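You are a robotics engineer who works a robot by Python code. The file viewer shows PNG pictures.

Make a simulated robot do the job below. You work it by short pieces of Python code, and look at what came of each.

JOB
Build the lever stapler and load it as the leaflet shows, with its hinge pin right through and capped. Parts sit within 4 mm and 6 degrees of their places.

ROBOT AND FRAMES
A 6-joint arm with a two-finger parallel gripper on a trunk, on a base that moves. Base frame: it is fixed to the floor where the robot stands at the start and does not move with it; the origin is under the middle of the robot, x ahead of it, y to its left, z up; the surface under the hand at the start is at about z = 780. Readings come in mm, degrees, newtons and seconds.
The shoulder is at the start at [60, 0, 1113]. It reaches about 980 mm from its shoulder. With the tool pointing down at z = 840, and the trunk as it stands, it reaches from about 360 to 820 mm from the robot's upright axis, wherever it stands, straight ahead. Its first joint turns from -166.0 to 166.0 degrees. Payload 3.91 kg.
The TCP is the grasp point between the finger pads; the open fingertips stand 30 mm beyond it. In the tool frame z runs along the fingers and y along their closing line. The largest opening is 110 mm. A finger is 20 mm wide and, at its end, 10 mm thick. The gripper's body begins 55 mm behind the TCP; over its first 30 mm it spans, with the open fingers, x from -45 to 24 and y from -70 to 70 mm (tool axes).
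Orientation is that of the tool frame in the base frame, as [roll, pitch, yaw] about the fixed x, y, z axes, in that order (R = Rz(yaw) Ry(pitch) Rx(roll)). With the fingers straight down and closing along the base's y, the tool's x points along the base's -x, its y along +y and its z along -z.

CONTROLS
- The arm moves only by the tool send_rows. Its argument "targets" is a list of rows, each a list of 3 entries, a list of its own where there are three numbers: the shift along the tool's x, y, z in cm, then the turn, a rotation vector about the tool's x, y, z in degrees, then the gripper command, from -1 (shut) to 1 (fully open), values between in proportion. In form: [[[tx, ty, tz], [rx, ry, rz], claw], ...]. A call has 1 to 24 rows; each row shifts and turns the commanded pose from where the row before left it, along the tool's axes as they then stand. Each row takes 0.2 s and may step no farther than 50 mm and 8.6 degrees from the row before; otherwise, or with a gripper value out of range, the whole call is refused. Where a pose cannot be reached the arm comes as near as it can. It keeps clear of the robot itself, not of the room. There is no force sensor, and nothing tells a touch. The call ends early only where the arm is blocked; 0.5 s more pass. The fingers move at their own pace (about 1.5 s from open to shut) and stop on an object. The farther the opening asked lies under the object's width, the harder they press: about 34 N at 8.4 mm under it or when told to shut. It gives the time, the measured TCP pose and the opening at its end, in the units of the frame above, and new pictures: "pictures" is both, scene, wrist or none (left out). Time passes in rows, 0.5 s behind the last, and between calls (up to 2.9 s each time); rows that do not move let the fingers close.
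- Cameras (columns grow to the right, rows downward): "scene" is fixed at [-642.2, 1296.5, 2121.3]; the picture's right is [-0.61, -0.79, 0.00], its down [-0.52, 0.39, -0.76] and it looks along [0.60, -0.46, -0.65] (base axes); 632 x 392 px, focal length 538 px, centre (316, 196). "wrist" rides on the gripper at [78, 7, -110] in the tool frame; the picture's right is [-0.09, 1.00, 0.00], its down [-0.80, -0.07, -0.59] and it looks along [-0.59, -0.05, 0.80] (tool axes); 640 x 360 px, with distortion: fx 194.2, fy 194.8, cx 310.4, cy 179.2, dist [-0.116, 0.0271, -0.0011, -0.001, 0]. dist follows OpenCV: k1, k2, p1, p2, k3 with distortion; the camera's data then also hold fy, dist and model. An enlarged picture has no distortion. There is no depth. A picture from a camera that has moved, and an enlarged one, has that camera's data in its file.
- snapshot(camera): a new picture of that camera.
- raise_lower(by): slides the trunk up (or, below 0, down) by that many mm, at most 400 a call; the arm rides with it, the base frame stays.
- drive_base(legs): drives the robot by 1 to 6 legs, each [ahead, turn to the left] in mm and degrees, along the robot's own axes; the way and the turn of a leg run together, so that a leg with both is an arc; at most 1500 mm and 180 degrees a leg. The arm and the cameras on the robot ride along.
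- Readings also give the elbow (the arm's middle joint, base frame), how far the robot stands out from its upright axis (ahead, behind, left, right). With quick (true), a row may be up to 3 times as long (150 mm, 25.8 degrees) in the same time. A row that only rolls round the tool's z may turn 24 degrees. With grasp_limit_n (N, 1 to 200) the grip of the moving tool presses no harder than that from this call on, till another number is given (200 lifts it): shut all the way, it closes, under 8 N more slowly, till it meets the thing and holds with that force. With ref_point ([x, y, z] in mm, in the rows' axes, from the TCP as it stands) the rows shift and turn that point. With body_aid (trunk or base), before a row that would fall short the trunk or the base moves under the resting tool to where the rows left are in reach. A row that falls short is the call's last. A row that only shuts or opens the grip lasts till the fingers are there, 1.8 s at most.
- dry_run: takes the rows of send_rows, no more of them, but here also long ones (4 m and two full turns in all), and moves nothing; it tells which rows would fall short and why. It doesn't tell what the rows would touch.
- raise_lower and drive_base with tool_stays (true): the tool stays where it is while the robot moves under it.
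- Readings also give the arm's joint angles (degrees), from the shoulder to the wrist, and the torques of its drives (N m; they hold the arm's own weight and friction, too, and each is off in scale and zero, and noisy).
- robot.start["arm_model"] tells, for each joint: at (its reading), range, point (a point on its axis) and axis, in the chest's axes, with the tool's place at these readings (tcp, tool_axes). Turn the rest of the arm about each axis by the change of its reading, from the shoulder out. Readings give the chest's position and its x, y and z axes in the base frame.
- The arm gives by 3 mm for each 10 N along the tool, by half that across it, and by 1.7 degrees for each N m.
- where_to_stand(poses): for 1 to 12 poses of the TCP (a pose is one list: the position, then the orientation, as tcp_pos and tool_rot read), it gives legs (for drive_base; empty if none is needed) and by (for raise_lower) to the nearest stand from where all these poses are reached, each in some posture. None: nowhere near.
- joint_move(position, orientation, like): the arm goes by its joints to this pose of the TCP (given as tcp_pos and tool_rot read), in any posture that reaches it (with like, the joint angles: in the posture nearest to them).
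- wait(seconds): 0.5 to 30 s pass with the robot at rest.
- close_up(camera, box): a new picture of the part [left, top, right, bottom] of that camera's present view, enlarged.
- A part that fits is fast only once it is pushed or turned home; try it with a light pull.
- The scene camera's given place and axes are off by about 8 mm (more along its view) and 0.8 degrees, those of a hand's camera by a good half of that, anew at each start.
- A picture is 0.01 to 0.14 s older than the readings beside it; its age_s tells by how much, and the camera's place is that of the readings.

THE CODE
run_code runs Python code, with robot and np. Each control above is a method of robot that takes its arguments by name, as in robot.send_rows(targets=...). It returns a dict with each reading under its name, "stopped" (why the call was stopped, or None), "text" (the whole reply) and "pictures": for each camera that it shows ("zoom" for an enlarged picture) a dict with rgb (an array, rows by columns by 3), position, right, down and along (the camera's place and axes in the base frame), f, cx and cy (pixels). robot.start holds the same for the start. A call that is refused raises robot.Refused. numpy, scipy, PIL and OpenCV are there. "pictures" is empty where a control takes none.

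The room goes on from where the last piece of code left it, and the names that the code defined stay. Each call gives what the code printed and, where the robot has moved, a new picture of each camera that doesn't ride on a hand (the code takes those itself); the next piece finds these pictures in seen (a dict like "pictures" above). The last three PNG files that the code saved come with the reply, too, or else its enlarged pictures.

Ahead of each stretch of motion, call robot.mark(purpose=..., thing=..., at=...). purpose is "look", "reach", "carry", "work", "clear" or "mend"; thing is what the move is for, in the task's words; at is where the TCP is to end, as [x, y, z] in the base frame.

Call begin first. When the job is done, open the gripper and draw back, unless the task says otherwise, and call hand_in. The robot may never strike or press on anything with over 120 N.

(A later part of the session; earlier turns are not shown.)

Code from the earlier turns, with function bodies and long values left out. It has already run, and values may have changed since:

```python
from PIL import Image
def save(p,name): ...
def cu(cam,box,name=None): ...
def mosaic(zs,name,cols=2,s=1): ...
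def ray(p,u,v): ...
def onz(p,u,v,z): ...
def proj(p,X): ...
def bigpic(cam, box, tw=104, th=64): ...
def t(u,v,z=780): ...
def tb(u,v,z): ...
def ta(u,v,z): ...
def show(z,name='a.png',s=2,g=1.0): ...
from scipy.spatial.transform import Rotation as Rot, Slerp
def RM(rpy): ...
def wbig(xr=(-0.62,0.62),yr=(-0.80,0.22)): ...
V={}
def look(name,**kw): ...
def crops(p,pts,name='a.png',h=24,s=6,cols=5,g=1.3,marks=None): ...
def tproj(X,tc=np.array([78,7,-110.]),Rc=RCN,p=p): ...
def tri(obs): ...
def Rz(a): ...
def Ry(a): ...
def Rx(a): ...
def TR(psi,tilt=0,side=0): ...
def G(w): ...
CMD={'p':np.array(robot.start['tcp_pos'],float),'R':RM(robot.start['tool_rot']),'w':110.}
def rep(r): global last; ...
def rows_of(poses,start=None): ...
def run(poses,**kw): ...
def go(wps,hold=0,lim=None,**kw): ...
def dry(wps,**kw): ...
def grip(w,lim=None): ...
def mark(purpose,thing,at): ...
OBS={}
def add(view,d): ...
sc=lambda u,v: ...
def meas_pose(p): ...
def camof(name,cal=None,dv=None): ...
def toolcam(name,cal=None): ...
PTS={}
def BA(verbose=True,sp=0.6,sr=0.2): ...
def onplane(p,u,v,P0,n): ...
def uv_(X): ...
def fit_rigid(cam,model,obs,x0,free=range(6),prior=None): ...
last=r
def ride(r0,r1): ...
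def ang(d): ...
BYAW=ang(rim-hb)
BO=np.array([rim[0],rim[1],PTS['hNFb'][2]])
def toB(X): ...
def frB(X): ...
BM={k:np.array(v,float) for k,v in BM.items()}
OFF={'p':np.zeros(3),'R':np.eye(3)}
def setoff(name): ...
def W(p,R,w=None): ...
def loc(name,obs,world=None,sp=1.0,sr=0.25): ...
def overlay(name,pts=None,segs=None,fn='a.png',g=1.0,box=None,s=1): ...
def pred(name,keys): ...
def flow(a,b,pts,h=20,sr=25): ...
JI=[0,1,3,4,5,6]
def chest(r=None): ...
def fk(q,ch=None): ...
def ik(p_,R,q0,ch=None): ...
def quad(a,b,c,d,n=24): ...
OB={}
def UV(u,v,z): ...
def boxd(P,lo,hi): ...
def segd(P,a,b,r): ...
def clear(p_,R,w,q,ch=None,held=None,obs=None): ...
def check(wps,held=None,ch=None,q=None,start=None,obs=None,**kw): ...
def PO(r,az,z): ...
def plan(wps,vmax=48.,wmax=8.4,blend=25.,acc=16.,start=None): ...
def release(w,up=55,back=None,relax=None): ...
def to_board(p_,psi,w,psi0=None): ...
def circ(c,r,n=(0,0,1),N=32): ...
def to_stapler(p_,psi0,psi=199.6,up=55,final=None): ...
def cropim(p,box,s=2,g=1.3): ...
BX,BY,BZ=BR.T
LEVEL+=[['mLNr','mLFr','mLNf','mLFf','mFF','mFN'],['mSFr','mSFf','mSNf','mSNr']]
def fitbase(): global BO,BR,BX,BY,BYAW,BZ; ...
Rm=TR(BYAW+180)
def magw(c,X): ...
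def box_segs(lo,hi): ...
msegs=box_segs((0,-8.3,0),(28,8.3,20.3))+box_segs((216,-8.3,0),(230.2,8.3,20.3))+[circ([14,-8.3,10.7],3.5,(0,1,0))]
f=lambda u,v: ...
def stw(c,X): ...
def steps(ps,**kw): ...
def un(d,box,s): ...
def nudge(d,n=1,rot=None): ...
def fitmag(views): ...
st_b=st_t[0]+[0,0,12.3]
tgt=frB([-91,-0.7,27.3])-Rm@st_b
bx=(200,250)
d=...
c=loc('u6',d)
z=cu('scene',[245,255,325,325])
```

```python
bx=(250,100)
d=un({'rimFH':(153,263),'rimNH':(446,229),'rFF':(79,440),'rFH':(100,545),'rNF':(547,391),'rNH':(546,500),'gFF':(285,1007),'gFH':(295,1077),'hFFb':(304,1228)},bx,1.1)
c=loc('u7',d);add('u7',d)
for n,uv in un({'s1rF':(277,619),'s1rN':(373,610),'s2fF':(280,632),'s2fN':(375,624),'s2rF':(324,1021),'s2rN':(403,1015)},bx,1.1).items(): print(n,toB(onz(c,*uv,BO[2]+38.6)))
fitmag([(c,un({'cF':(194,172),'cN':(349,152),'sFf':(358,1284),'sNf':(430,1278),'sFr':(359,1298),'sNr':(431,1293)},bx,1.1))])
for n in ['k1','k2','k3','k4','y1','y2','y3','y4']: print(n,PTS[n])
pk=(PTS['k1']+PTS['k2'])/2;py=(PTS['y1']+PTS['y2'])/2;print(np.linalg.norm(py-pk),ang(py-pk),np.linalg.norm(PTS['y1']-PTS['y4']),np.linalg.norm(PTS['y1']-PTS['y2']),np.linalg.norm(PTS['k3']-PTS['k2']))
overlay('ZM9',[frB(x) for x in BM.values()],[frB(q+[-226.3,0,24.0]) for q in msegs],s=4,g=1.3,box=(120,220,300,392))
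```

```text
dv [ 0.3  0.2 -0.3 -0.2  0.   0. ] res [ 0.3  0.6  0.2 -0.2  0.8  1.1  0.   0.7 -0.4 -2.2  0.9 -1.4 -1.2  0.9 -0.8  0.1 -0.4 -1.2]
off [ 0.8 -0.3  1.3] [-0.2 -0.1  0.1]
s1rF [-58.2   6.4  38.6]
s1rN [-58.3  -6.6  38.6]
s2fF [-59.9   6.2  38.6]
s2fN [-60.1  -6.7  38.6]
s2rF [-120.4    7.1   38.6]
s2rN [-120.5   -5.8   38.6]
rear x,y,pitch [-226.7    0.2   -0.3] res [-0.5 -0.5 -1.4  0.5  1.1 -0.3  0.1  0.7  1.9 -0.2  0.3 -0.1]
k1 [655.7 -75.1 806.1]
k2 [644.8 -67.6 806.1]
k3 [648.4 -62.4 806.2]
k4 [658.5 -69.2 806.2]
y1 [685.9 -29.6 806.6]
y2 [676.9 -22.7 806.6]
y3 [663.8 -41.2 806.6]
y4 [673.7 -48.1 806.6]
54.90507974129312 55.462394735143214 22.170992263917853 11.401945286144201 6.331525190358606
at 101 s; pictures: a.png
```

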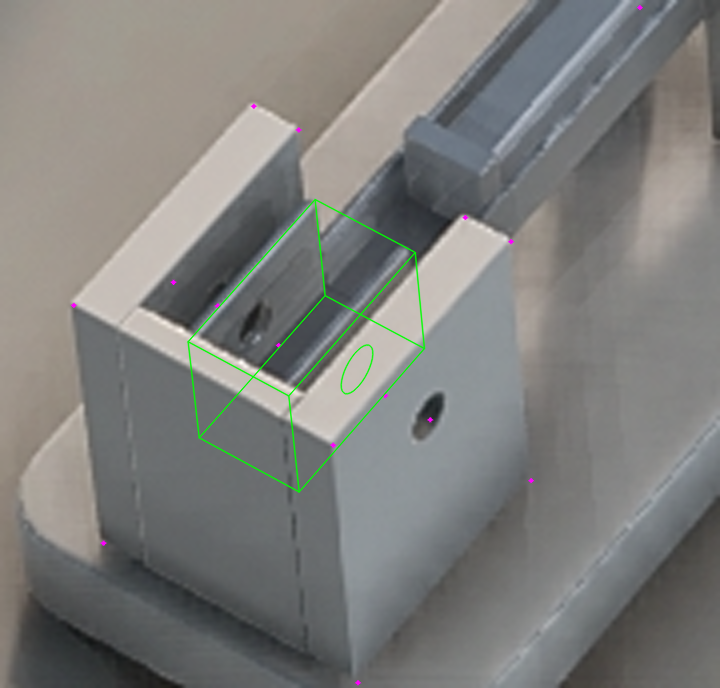

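```python
pyaw=ang(py-pk);pdir=np.array([np.cos(np.radians(pyaw)),np.sin(np.radians(pyaw)),0])
pg=py-pdir*22.5
hc=[PTS[k] for k in ['hoT','hoT2','hoT3','hoT4']]
OB['holder']=np.vstack([quad(np.r_[hc[i][:2],790],np.r_[hc[(i+1)%4][:2],790],hc[(i+1)%4],hc[i],16) for i in range(4)]+[circ(np.r_[np.mean(hc,0)[:2],z_],8) for z_ in (850,857)])
OFF['p']=np.array([0.8,0.3,1.8]);OFF['R']=np.eye(3)
wp=to_board(pg-OFF['p']+[0,0,72],pyaw,21,psi0=109.7);check(wp,acc=20)
mark('reach','pusher',pg+[0,0,24])
go(wp,acc=20)
p=look('s12',xr=(-0.6,0.6),yr=(-0.6,0.25));overlay('s12',[PTS[k] for k in ['y1','y2','y3','y4','k1','k2','k3','k4','hoT','hoT2','hoB','hoB2','hoT4']],g=1.3)
```

```text
21 rows; min clear [('holder-fing', 4, 20), ('cart-fing', 50, 7), ('cart-body', 52, 7), ('holder-body', 75, 20)] 
  qend [105.1  53.9  81.3   0.   44.8 -84.7] maxdq [8.  6.1 7.3 0.  2.9 4.9] q5min 29.0
t 106.0 tcp [669.4, -46.8, 880.8] d [ 1.6 -1.8  4. ] rot [-179.8, 0.1, -124.6] drot [-0.  -0.2 -0.1] w 21.5 stop None
   q [105.3, 53.8, 0.0, 80.9, 0.1, 45.1, -84.9] tq [-0.41, -23.61, -0.92, -6.5, -0.14, -0.06, -0.11] chest [100.8, 205.8, 1112.5]
at 106 s; pictures: scene, a.png
```

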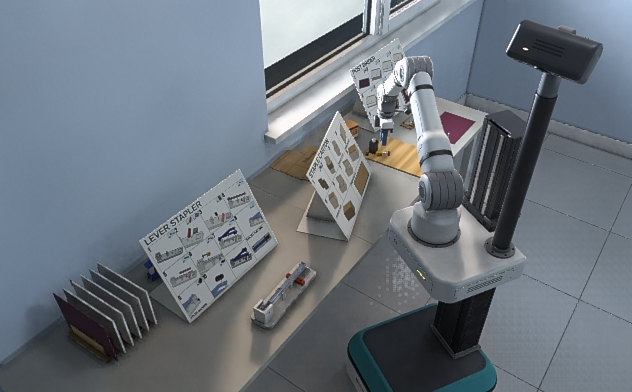

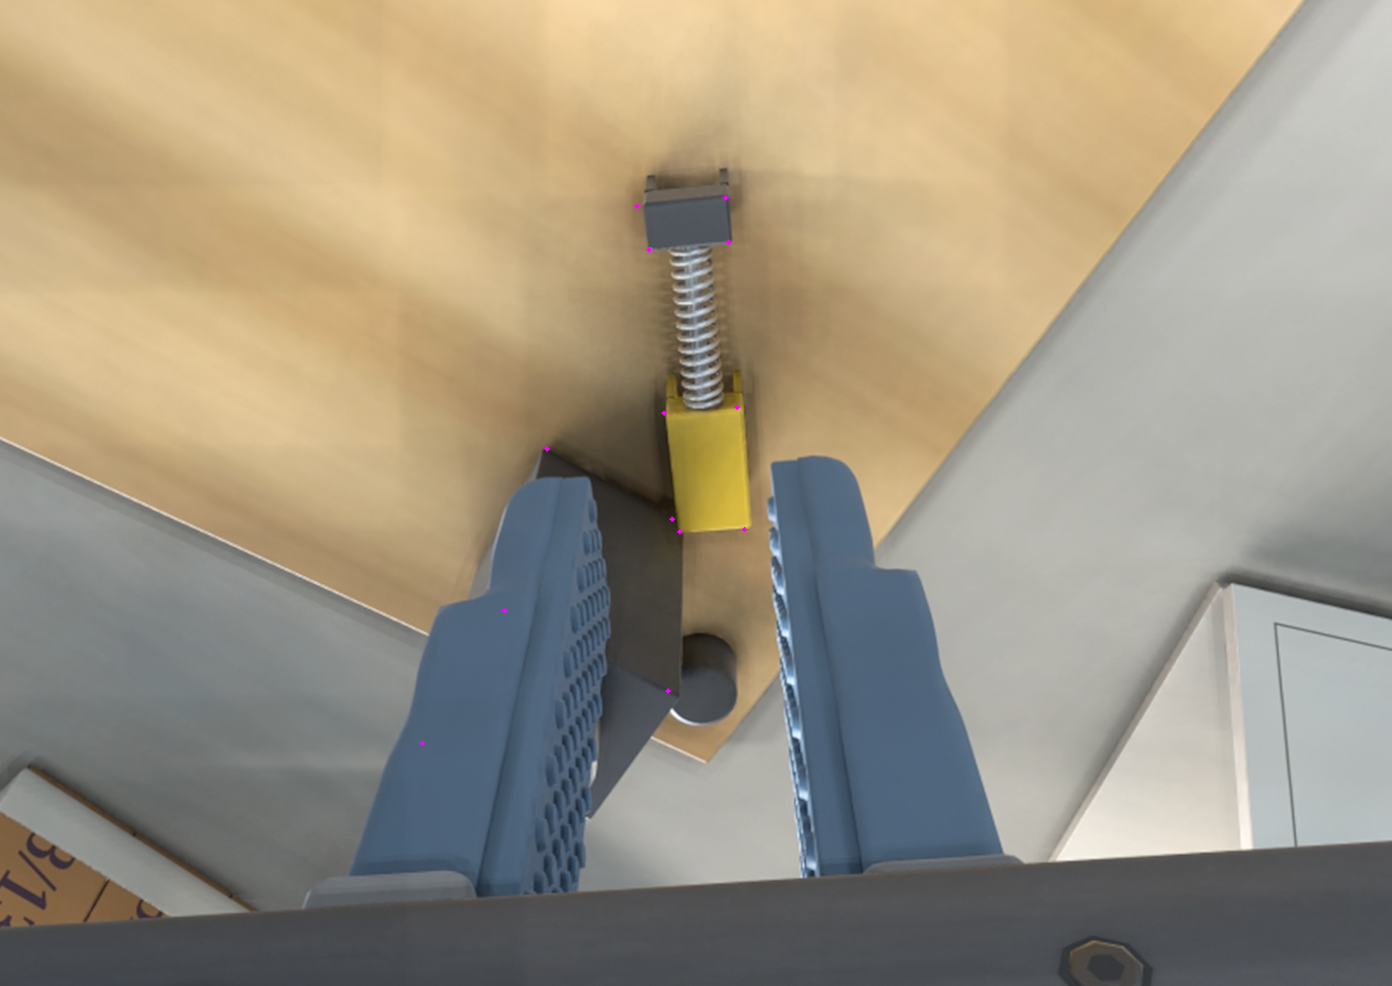

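```python
add('s12',{'k1':(645,203),'k2':(729,197),'k3':(732,242),'k4':(650,249),'y4':(667,413),'y3':(744,408),'y2':(750,528),'y1':(679,532),'hoB':(545,449),'hoT2':(679,697),'hoT3':(590,818),'kb1':(647,176),'kb2':(729,168),'cap':(705,694),'b3':(707,762)})
add('s0',{'cap':(1298,764)});add('ZB',{'cap':sc(227,530)});LEVEL[2]+=['kb2','b3']
OBS['k1'].pop('s1');OBS['k1'].pop('s4')
BA(sp=0.9);fitbase()
for n in ['k1','k2','k3','k4','y1','y2','y3','y4','kb1','kb2','hoB','hoB2','hoT','hoT2','hoT3','hoT4','cap','b3']: print(n,PTS[n],end='; ')
pk=(PTS['k1']+PTS['k2'])/2;py=(PTS['y1']+PTS['y2'])/2;print(np.linalg.norm(py-pk),ang(py-pk))
setoff('s12');pyaw=ang(py-pk);pdir=np.array([np.cos(np.radians(pyaw)),np.sin(np.radians(pyaw)),0])
hc=[PTS[k] for k in ['hoT','hoT2','hoT3','hoT4']]
OB['holder']=np.vstack([quad(np.r_[hc[i][:2],790],np.r_[hc[(i+1)%4][:2],790],hc[(i+1)%4],hc[i],24) for i in range(4)]+[circ(np.r_[np.mean(hc,0)[:2],z_],8) for z_ in (850,857)])
pg=py-pdir*23.5
print({k:round(v,1) for k,v in clear(pg+[0,0,24],TR(pyaw),21.5,np.array(last['joint angles'])[JI]).items() if v<40})
show(np.zeros((8,8,3),np.uint8),'a.png',1)
```

```text
{'tc': array([  74.33,    8.11, -106.89]), 'rv': array([ 0.06, -0.01,  0.09]), 'sp': array([ 6.84, 10.66,  3.41]), 'sr': array([-0.08, -0.51, -0.31]), 'fa': np.float64(9.683687716927974), 'fe': np.float64(1.8863161862648123)} 
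sd [0.41 0.3  0.62 0.09 0.1  0.08 3.13 1.83 4.23 0.08 0.11 0.06 0.12 0.2 ]
ZA None rms 0.58 []
ZB None rms 0.67 []
ZM1 None rms 0.54 []
m0w [ 0.29  0.01 -0.21  0.13 -0.07 -0.16] rms 0.95 [('mLNr', [-4.0, -0.1])]
m5 [ 0.28  0.67 -1.15  0.04 -0.01  0.03] rms 0.42 []
s0 [ 0.   -0.72  0.61 -0.09 -0.07  0.06] rms 1.1 [('hoT2', [3.5, -2.0])]
s1 [ 0.01 -0.58 -0.02 -0.02  0.14 -0.1 ] rms 0.92 []
s12 [ 0.45 -0.13 -1.02  0.07  0.   -0.1 ] rms 0.66 []
s2 [ 0.25  0.96  0.28 -0.01  0.08  0.02] rms 0.54 []
s4 [ 0.22 -0.03 -0.49  0.07 -0.08 -0.11] rms 0.53 []
s6 [-0.23  0.98  1.29 -0.    0.01 -0.02] rms 0.53 []
t0 [ 0.   -1.56  0.41 -0.11 -0.08  0.04] rms 0.95 []
t1 [-0.94 -0.73  0.39 -0.05  0.01  0.  ] rms 0.65 []
t10 [-0.55 -0.12  0.41  0.06 -0.02 -0.09] rms 0.64 []
t5 [-0.67  0.15 -0.12 -0.01 -0.01  0.03] rms 0.47 []
t8 [-0.09  0.5  -0.14  0.11  0.05  0.04] rms 0.56 []
u0 [ 0.81  0.33 -0.07  0.02 -0.02 -0.05] rms 0.54 []
u7 [-0.05 -0.11 -0.27 -0.17  0.05 -0.05] rms 0.61 []
fing [-0.97 -0.1  -1.98 -0.63  1.8  -1.96  4.05 -1.22  1.11  0.28  1.72  5.47 -2.03 -0.44  0.07 -1.61  1.21  0.23 -2.04  0.1 ]
base [337.9 615.5 798.1] -70.21 rms 0.21
k1 [654.8 -74.7 806.2]; k2 [644.8 -67.5 806.2]; k3 [648.4 -62.3 806.2]; k4 [658.5 -69.2 806.3]; y1 [686.1 -29.7 806.3]; y2 [676.4 -22.5 806.3]; y3 [663.5 -40.8 806.4]; y4 [673.6 -47.9 806.3]; kb1 [654.9 -74.8 789.2]; kb2 [644.3 -67.4 789.2]; hoB [700.2 -51.6 789.2]; hoB2 [691.5 -25.3 789.2]; hoT [699.9 -51.2 844.9]; hoT2 [690.5 -24.1 844.9]; hoT3 [717.9 -14.4 844.8]; hoT4 [727.9 -42.2 844.9]; cap [708.1   3.4 800.6]; b3 [724.9  24.8 789.2]; 54.8922553671019 55.025602010523436
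off [ 2.  -1.5  3. ] [ 0.1 -0.2 -0.1]
{'holder-fing': np.float64(4.1), 'holder-body': np.float64(28.3)}
at 106 s; pictures: a.png
```

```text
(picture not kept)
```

```python
go([W(pg+[0,0,62],TR(pyaw)),W(pg+[0,0,24],TR(pyaw))],acc=9,blend=3)
grip(0,lim=15)
p=look('s13',xr=(-0.35,0.35),yr=(-0.6,0.2));overlay('s13',[PTS[k] for k in ['y1','y2','y3','y4','k1','k2','k3','k4','hoT','hoT2','hoB','hoB2','cap']],g=1.3,s=1.3)
```

```text
t 107.1 tcp [666.5, -43.8, 830.4] d [0.7 0.1 3.1] rot [-179.9, -0.4, -124.6] drot [-0.3 -0.1  0.3] w 21.5 stop None
   q [105.1, 58.4, 0.0, 81.0, -0.6, 40.5, -84.1] tq [0.65, -23.88, -1.55, -6.72, -0.09, -0.06, -0.07] chest [101.0, 205.8, 1112.5]
t 108.4 tcp [666.5, -44.3, 829.2] d [ 0.7 -0.4  1.9] rot [179.9, -0.4, -125.0] drot [-0.2  0.1 -0.1] w 12.3 stop None
   q [105.2, 58.6, 0.0, 80.6, -0.5, 41.0, -83.9] tq [0.32, -23.92, -1.47, -6.06, -0.17, -0.02, -0.17] chest [100.9, 205.8, 1112.5]
at 108 s; pictures: scene, a.png
```

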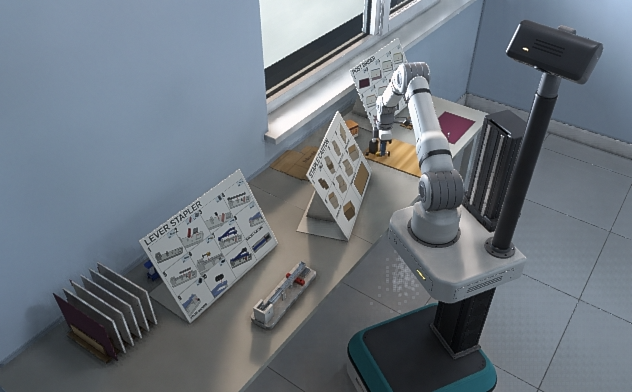

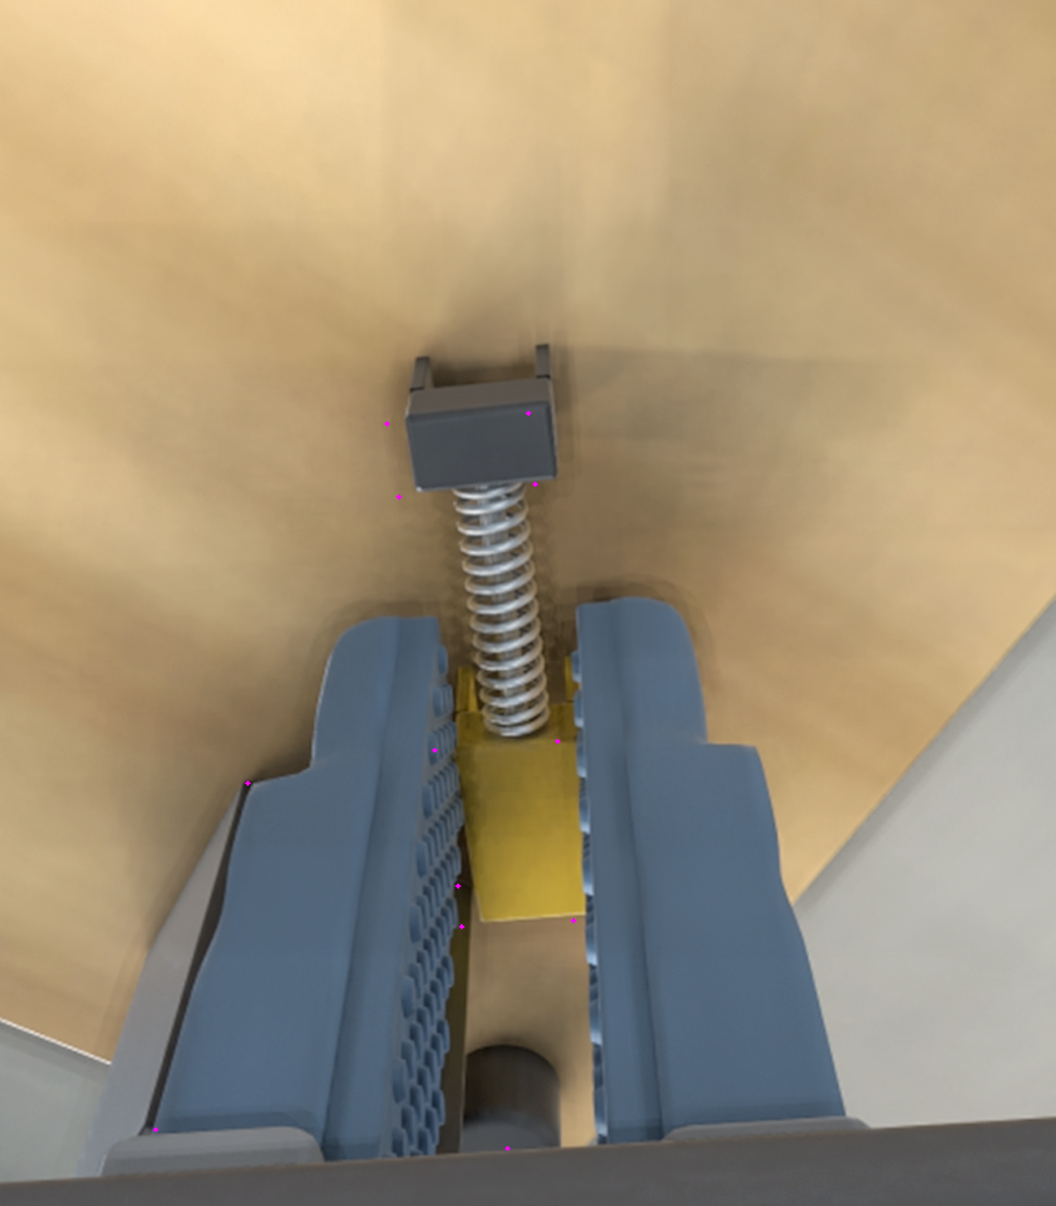

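```python
tc=toolcam('s13');c=camof('s13');zt=c['T'][2]-806.3
d=un({0:(405,416),1:(551,401),2:(419,491),3:(557,476),4:(416,358),5:(549,344),6:(481,921)},(0,0),1.3)
pu_t=fit_rigid(tc,[[0,-6.2,0],[0,6.2,0],[-6.3,-6.2,0],[-6.3,6.2,0],[0,-6.3,17],[0,6.3,17],[-54.9,-6.1,0]],list(d.values()),(np.array([32,0,zt]),np.eye(3)),prior=[5,5,1,1,1,1])
pu_f=pu_t[0]+[-54.9,0,17];pu_r=pu_t[0]+[0,0,17];pu_f[1]=pu_r[1]=0.1;print(pu_f,pu_r)
OFF['p']=np.array([1.5,-0.3,1.3]);OFF['R']=Rot.from_rotvec([-0.1,-0.1,0],degrees=True).as_matrix()
Rp8=TR(BYAW,-8);Rp=TR(BYAW)
tgt=frB([-123.5,0.3,47])-Rp8@pu_f;print(tgt,toB(tgt+Rp8@pu_r))
wp=to_stapler(None,pyaw,BYAW,up=70)+[W(tgt+[0,0,45],Rp8),W(tgt,Rp8)]
wp[0]=(wp[0][0]+[-2,1.5,0],None,None)
check(wp,held=([-24,-7,23],[33,7,41]),acc=24)
show(np.zeros((8,8,3),np.uint8),'a.png',1)
```

```text
t [32.  -0.1 22.5] rot [ 0.4  0.2 -0.3] res [ 1.6  1.3 -0.4  1.9 -1.3 -2.3 -0.2 -1.1  0.4 -0.5 -0.5  0.   0.4  0.6]
[-22.9   0.1  39.5] [32.   0.1 39.5]
[290.5 747.9 887.5] [-177.9    0.3   54.6]
23 rows; min clear [('holder-held', 7, 0), ('holder-fing', 12, 0), ('holder-body', 49, 0), ('cart-body', 53, 13)] 
  qend [  7.8  39.6 112.1  14.1  22.9 125.6] maxdq [ 8.2  6.2  7.6  2.2  2.8 15.7] q5min 23.0
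at 108 s; pictures: a.png
```

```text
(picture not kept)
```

```python
mark('carry','pusher',frB([-120.5,0,26])-Rp@pu_f)
go(wp,acc=24)
p=look('p0',xr=(-0.5,0.5),yr=(-1.0,0.25));overlay('p0',[frB(x) for x in BM.values()],None,g=1.2,box=(200,100,950,1400),s=1.1)
```

```text
t 113.4 tcp [289.3, 749.2, 886.5] d [0.3 1.  0.3] rot [-180.0, -7.7, 109.7] drot [-0.4 -0.2 -0.1] w 12.2 stop None
   q [7.6, 39.5, 0.0, 112.2, 13.1, 22.9, 126.8] tq [-0.65, -18.06, -1.27, -4.32, 0.0, -0.06, -0.14] chest [101.0, 206.3, 1112.6]
at 113 s; pictures: scene, a.png
```

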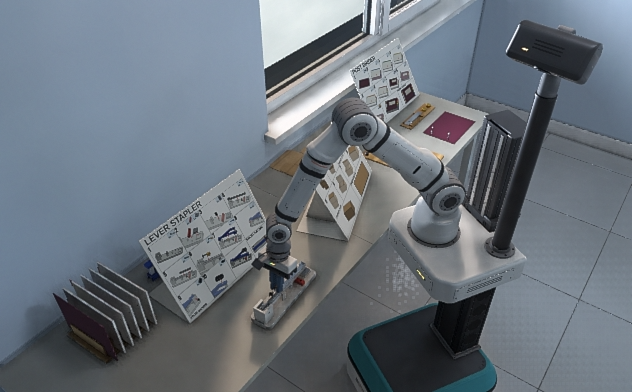

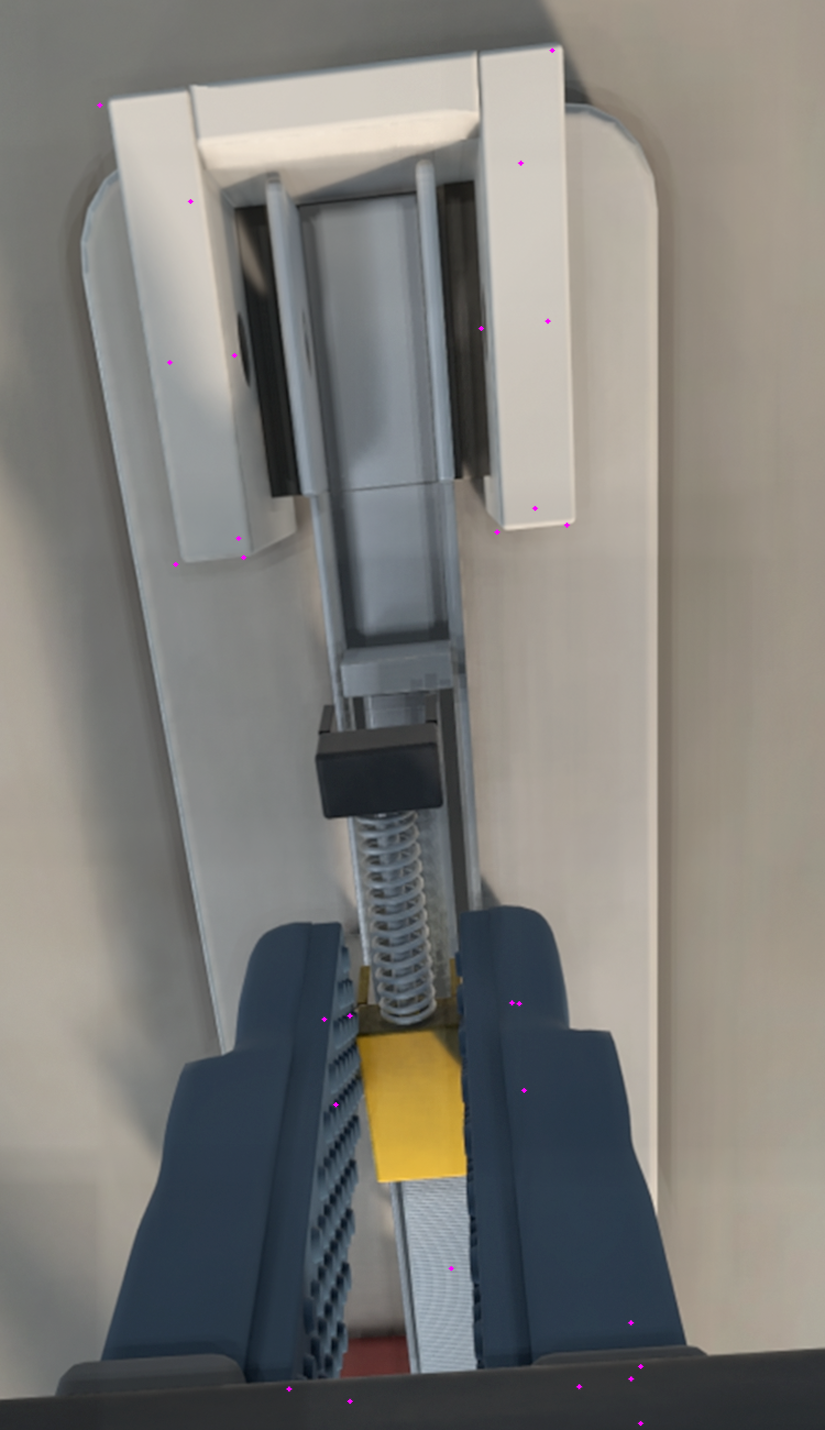

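```python
bx=(200,100)
BM.update({k:toB(PTS[k]) for k in ['hNB','hFB','hNF','hFF','hNFi','hFFi']})
d=un({'hNB':(109,101),'hFB':(562,45),'hNF':(185,562),'hNFi':(252,556),'hFFi':(504,530),'hFF':(575,522)},bx,1.1)
c=loc('p0',d);add('p0',d)
fitmag([(c,un({'lNr':(266,174),'lFr':(433,158),'lN':(303,495),'lF':(453,480),'sNf':(344,697),'sFf':(453,688)},bx,1.1))])
def puw(c,X): return c['T']+np.array(X)@c['R'].T
print('front',toB(puw(c,pu_f)),'rear',toB(puw(c,pu_r)))
Image.fromarray(cropim(V['p0'],(380,200,700,780),2.2,1.3)).save('a.png')
```

```text
dv [-0.7 -0.4 -0.2 -0.   0.1  0.1] res [-1.1 -0.5 -0.3  0.8  0.5  0.8  0.5 -1.9  0.2 -0.8  0.1  1. ]
off [ 0.1 -0.1 -0.1] [-0.5 -0.1  0.1]
rear x,y,pitch [-227.3    0.4    0.9] res [-1.2  1.8 -0.2 -1.3 -0.2  0.8  1.2  0.6 -0.6 -0.6  1.1 -1.7]
front [-124.    -1.    45.7] rear [-178.4   -1.1   53. ]
at 113 s; pictures: a.png
```

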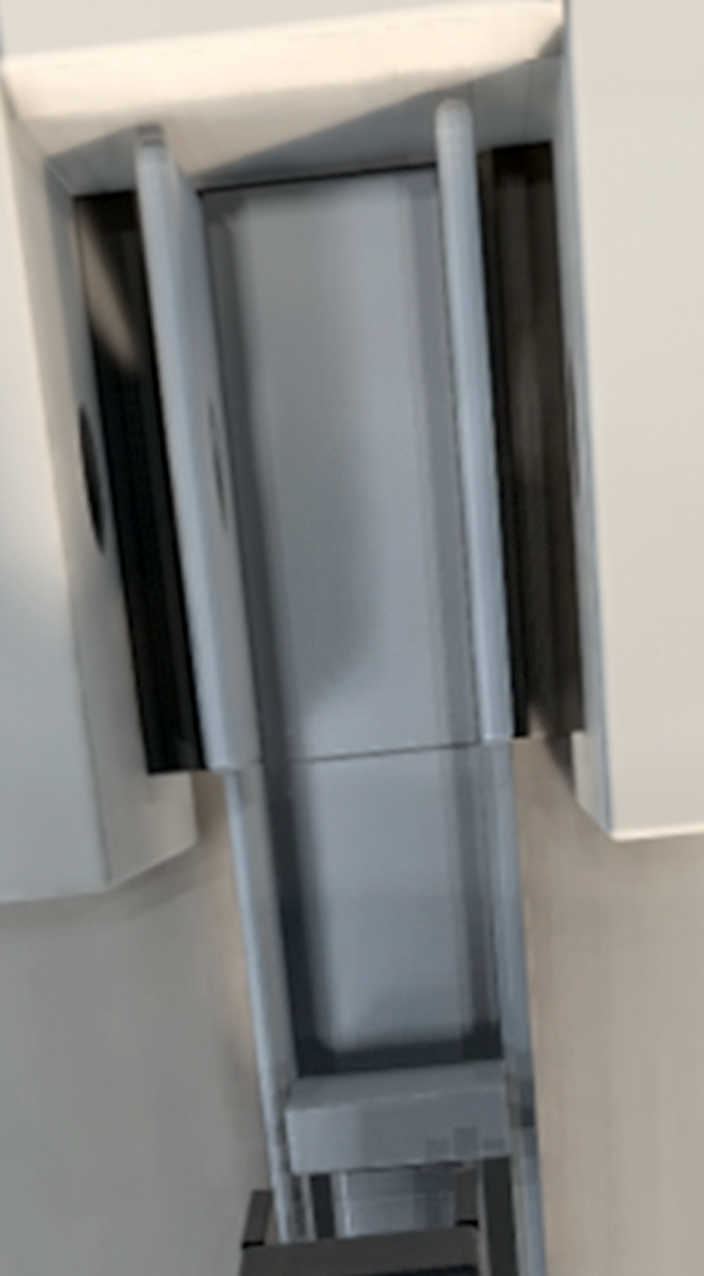

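```python
def pf(x,y,z,tilt): 
    R=TR(BYAW,-tilt);return (frB([x,y,z])-R@pu_f,R)
steps([pf(-123.5,0.4,42,8),pf(-123,0.4,37,8),pf(-122.3,0.4,34.3,8)])
p=look('p1',xr=(-0.5,0.5),yr=(-1.0,0.25));overlay('p1',[frB(x) for x in BM.values()],None,g=1.2,box=(200,100,950,1400),s=1.0)
z=cu('scene',[255,280,300,315]);V['ZP']=z;show(z,'b.png',1.5,1.3)
```

```text
t 114.3 tcp [291.4, 745.1, 877.4] d [ 0.5 -1.8  2.5] rot [179.8, -8.5, 109.7] drot [ 0.1 -0.1 -0.1] w 12.2 stop None
   q [8.2, 40.5, 0.0, 112.8, 15.7, 20.9, 123.6] tq [1.58, -18.26, -1.17, -4.83, 0.02, -0.22, -0.19] chest [100.7, 206.0, 1112.6]
at 114 s; pictures: scene, a.png, b.png
```

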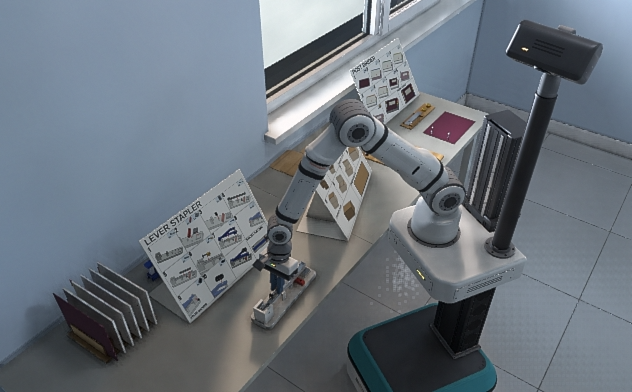

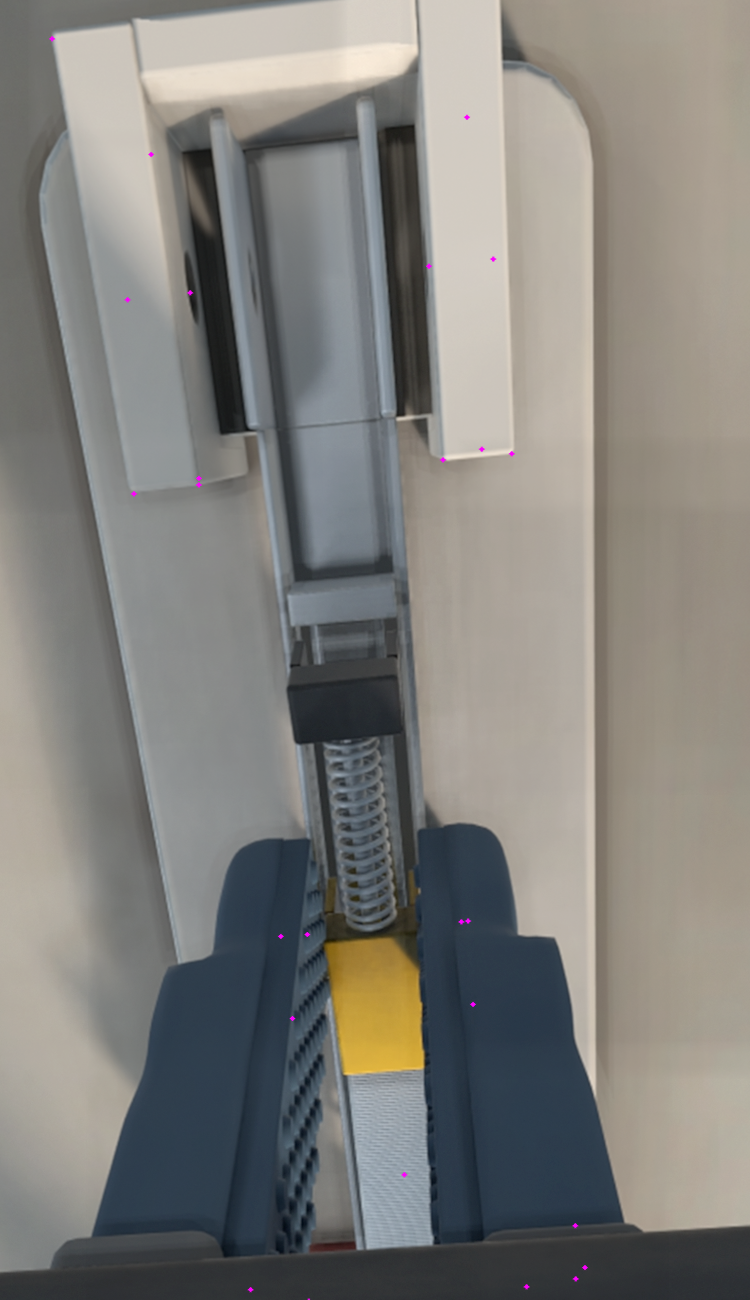

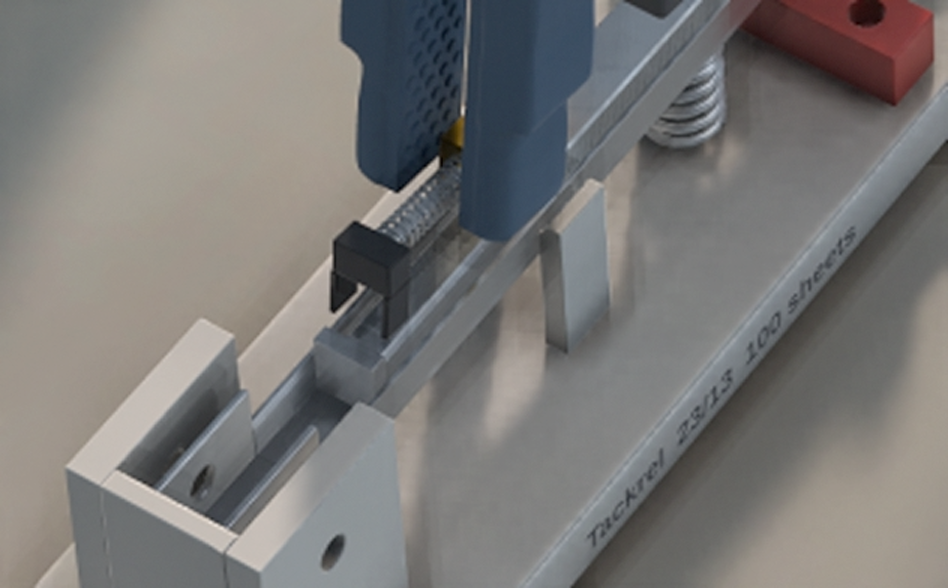

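```python
bx=(200,100)
d=un({'hNB':(53,35),'hNF':(133,492),'hNFi':(198,486),'hFFi':(443,459),'hFF':(514,451)},bx,1)
c=loc('p1',d)
fitmag([(c,un({'lNr':(209,111),'lFr':(372,95),'lN':(247,431),'lF':(396,417),'sNf':(291,627),'sFf':(398,617)},bx,1))])
print('front',toB(puw(c,pu_f)),'rear',toB(puw(c,pu_r)))
print(un({0:(287,686),1:(398,675),6:(343,1074)},bx,1),proj(toolcam('p1'),pu_t[0]+np.array([[0,-6.2,0],[0,6.2,0],[-54.9,-6.1,0]])))
show(np.zeros((8,8,3),np.uint8),'a.png',1)
```

```text
dv [ 0.  -0.1 -0.5  0.   0.   0.1] res [-1.   0.1  0.5  0.3  0.7 -2.6  0.7 -0.3 -1.2  1.7]
off [ 0.8 -1.1  1.1] [ 0.1 -0.1  0.1]
rear x,y,pitch [-227.2    0.5    1.4] res [-1.5  2.2  0.9 -1.2  1.2 -0.4  0.3 -1.7 -0.7  0.7 -0.1  0.6]
front [-121.4    0.9   35.4] rear [-175.7    0.8   43.5]
{0: (487.0, 786.0), 1: (598.0, 775.0), 6: (543.0, 1174.0)} [[ 487.   784.7]
 [ 597.4  774.7]
 [ 541.9 1173.8]]
at 114 s; pictures: a.png
```

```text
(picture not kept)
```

```python
steps([pf(-120.2,0.4,34.3,7),pf(-119.9,0.4,33,3),pf(-120.0,0.4,31,0),pf(-120.2,0.4,28,0)])
p=look('p2',xr=(-0.5,0.5),yr=(-1.0,0.25));overlay('p2',[frB(x) for x in BM.values()],None,g=1.2,box=(200,100,950,1400),s=1.0)
z=cu('scene',[255,280,300,315]);V['ZP']=z;show(z,'b.png',1.5,1.3)
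```

```text
t 115.4 tcp [290.0, 749.4, 865.4] d [ 1.  -2.   0.9] rot [-179.7, 0.3, 109.4] drot [-0.3  0.1 -0.3] w 12.3 stop None
   q [5.7, 43.8, 0.0, 107.3, 0.2, 29.3, 140.5] tq [0.51, -19.01, -1.09, -5.14, -0.24, -0.17, -0.18] chest [100.8, 206.0, 1112.6]
at 115 s; pictures: scene, a.png, b.png
```

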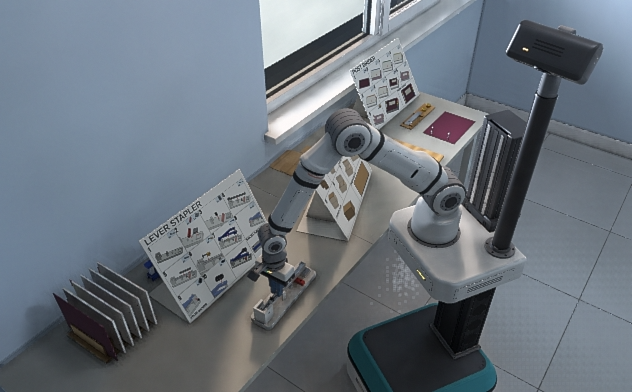

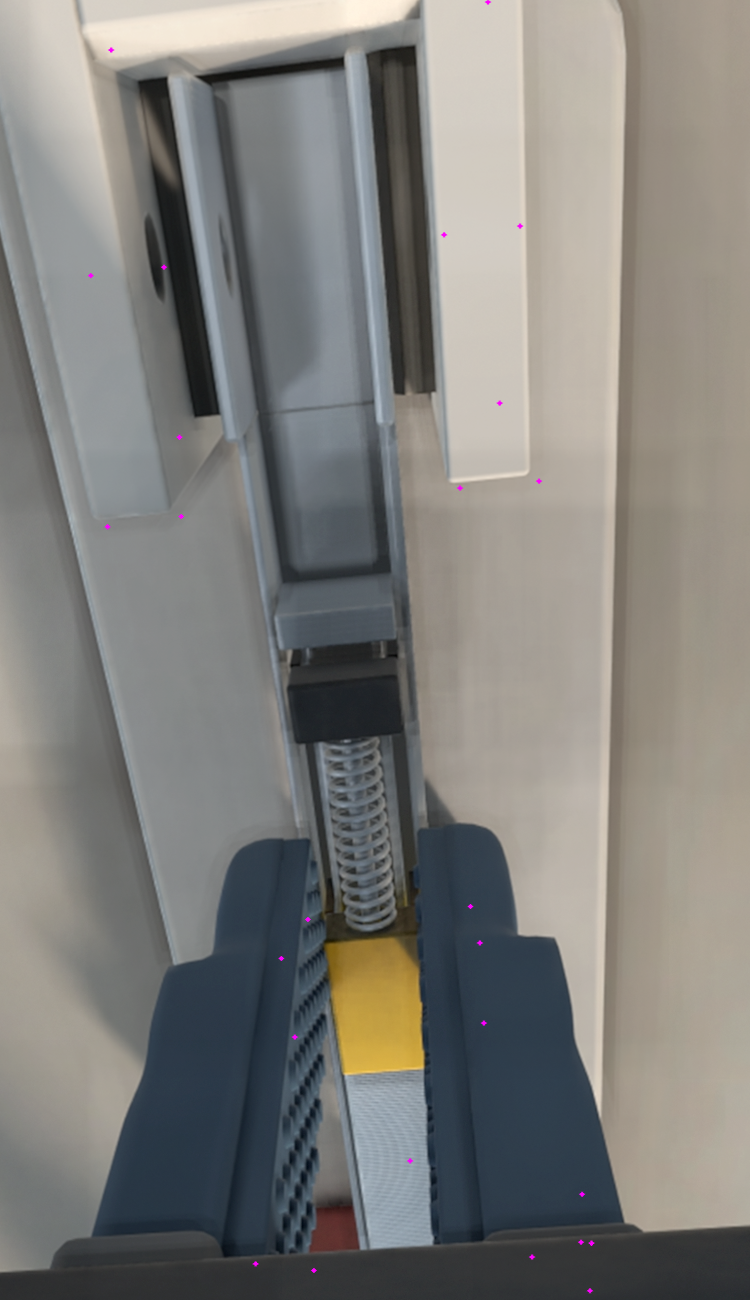

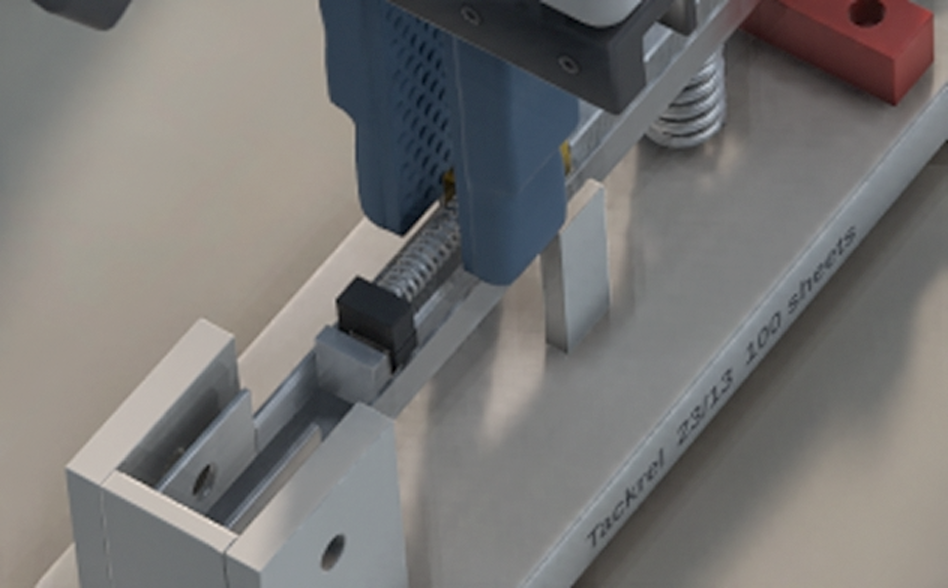

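```python
d=un({'hNF':(93,520),'hNFi':(169,513),'hFFi':(449,483),'hFF':(530,475),'hNi':(155,257)},bx,1)
BM['hNi']=toB(PTS['hNi']);print(BM['hNi'])
c=loc('p2',d)
fitmag([(c,un({'lNr':(167,74),'lFr':(364,49),'lN':(225,441),'lF':(395,423),'sNf':(280,650),'sFf':(396,639),'sNr':(276,616),'sFr':(394,604)},bx,1))])
print('front',toB(puw(c,pu_f)),'rear',toB(puw(c,pu_r)))
print('maghole',toB(onplane(c,226+200,256+100,frB([0,-6.4,0]),BY)),'basehole',toB(onplane(c,155+200,257+100,frB([0,-13.9,0]),BY)))
print('floor rear',toB(onz(c,280+200,76+100,BO[2]+25.5)),'wall',toB(onz(c,280+200,66+100,BO[2]+23.6)))
show(np.zeros((8,8,3),np.uint8),'a.png',1)
```

```text
[-214.1  -14.1   34.1]
dv [ 1.2 -0.2 -0.5  0.1  0.2 -0. ] res [ 2.5  1.7  0.5 -1.6  0.5 -0.1 -1.2  0.9 -4.  -0.8]
off [ 1.8 -2.1 -0.1] [-0.   0.3 -0.1]
rear x,y,pitch [-226.6    0.3    0.1] res [ 2.5 -1.   0.4 -0.6  1.6  1.  -1.3  1.3 -1.7 -0.9  0.4 -1.  -2.4  0.4 -0.4  0.9]
front [-119.     0.6   26.8] rear [-173.9    0.8   26.8]
maghole [-213.4   -6.4   36.2] basehole [-213.9  -13.9   32.7]
floor rear [-226.9    0.    25.5] wall [-227.8    0.    23.6]
at 115 s; pictures: a.png
```

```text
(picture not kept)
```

```python
nudge(-BX*4.0-BY*0.5+[0,0,0.2],2)
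p=look('p3',xr=(-0.5,0.5),yr=(-1.0,0.25));overlay('p3',[frB(x) for x in BM.values()],None,g=1.3,box=(250,50,850,900),s=1.4)
```

```text
t 116.1 tcp [288.9, 753.5, 865.9] d [ 1.7 -1.5  1.2] rot [-179.7, 0.4, 109.4] drot [-0.4  0.  -0.3] w 12.2 stop None
   q [5.4, 44.1, 0.0, 106.6, 0.1, 29.8, 140.9] tq [-0.99, -19.63, -1.17, -7.22, 0.18, -0.78, -0.2] chest [100.9, 205.9, 1112.5]
at 116 s; pictures: scene, a.png
```

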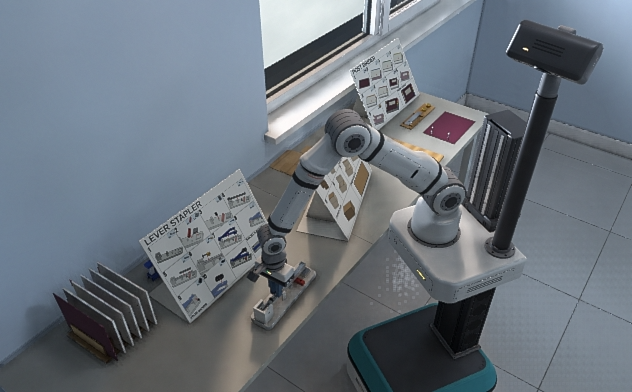

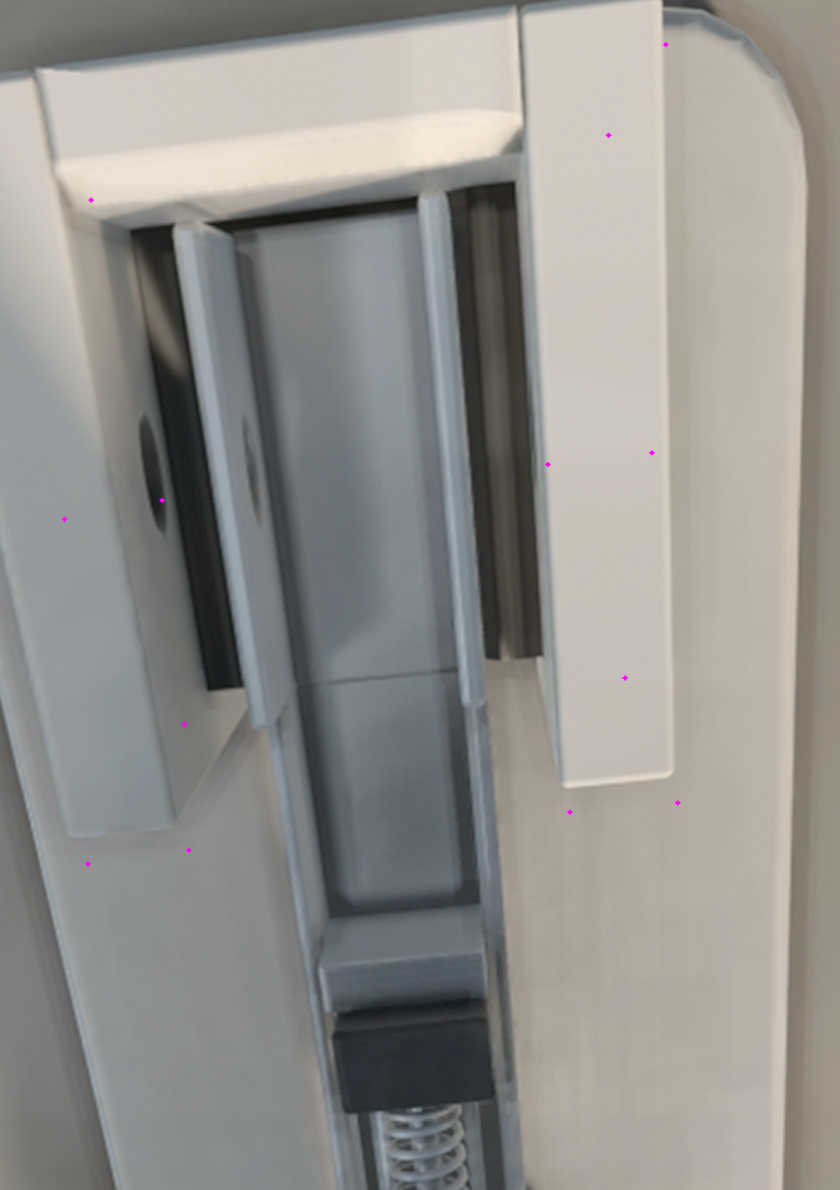

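```python
z=cu('scene',[255,280,300,315]);V['ZP2']=z
o=flow('ZP','ZP2',{'hNF':(262,280),'hFF':(135,214),'hFB':(46,312),'hole':(222,362),'guide':(390,130),'lug':(163,265),'maghole':(137,320),'stop':(222,230),'push':(240,200),'red':(595,50)},h=10,sr=15)
print(z['f']/np.linalg.norm(z['position']-frB([-200,0,40])),proj(camof('ZP2'),frB([[-200,0,40],[-201,0,40]])))
mosaic([V['ZP'],z],'a.png',2,1.4)
```

```text
hNF -0.1 0.0 0.99; hFF 0.0 0.0 1.0; hFB 0.0 0.0 1.0; hole 0.0 0.0 1.0; guide 0.0 0.1 0.99; lug -0.1 0.0 1.0; maghole -0.1 -0.1 0.99; stop -0.7 0.2 0.88; push -6.3 6.6 0.98; red -0.1 0.0 1.0; 
3.655751987644379 [[186.8 286.7]
 [184.5 289.2]]
at 116 s; pictures: a.png
```

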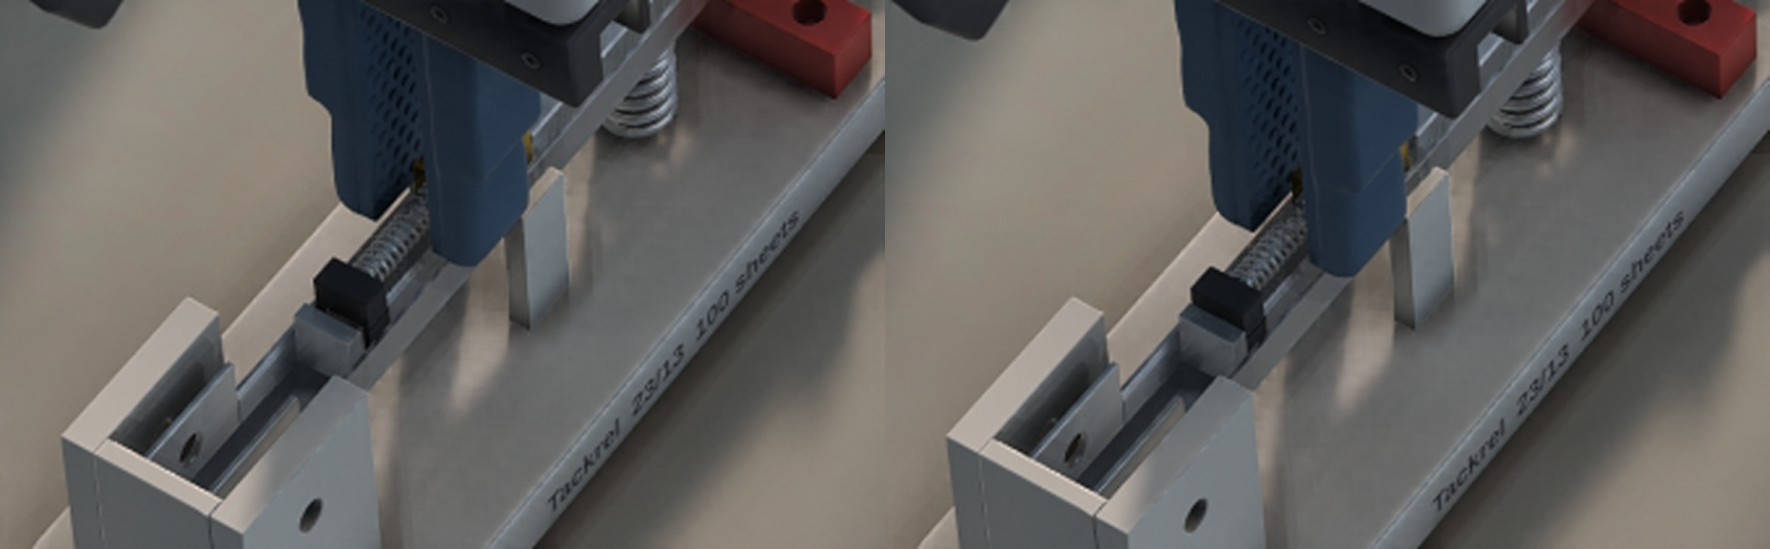

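```python
s=camof('ZP2')
print(toB(onplane(s,137,320,frB([0,7.2,0]),BY)),toB(onplane(s,222,368,frB([0,-21.3,0]),BY)))
mark('clear','pusher',CMD['p']+[0,0,55])
release(22,up=55,relax=BX*2.3+np.array([0,0,0.3]))
p=look('p4',xr=(-0.5,0.5),yr=(-1.0,0.25));overlay('p4',[frB(x) for x in BM.values()],None,g=1.2,box=(250,200,850,1380),s=1.1)
z=cu('scene',[245,255,325,325]);V['ZM10']=z;show(z['rgb'][:,100:560],'b.png',2.5,1.3)
```

```text
[-213.1    7.2   34.9] [-213.6  -21.3   34.7]
t 118.0 tcp [290.8, 751.7, 920.1] d [ 2.9 -1.1  0.1] rot [-179.7, 0.4, 109.4] drot [-0.4  0.  -0.3] w 22.2 stop None
   q [5.7, 37.8, 0.0, 107.2, 0.0, 35.5, 140.7] tq [0.89, -19.4, -1.0, -5.03, -0.16, -0.04, -0.18] chest [100.8, 206.1, 1112.5]
at 118 s; pictures: scene, a.png, b.png
```

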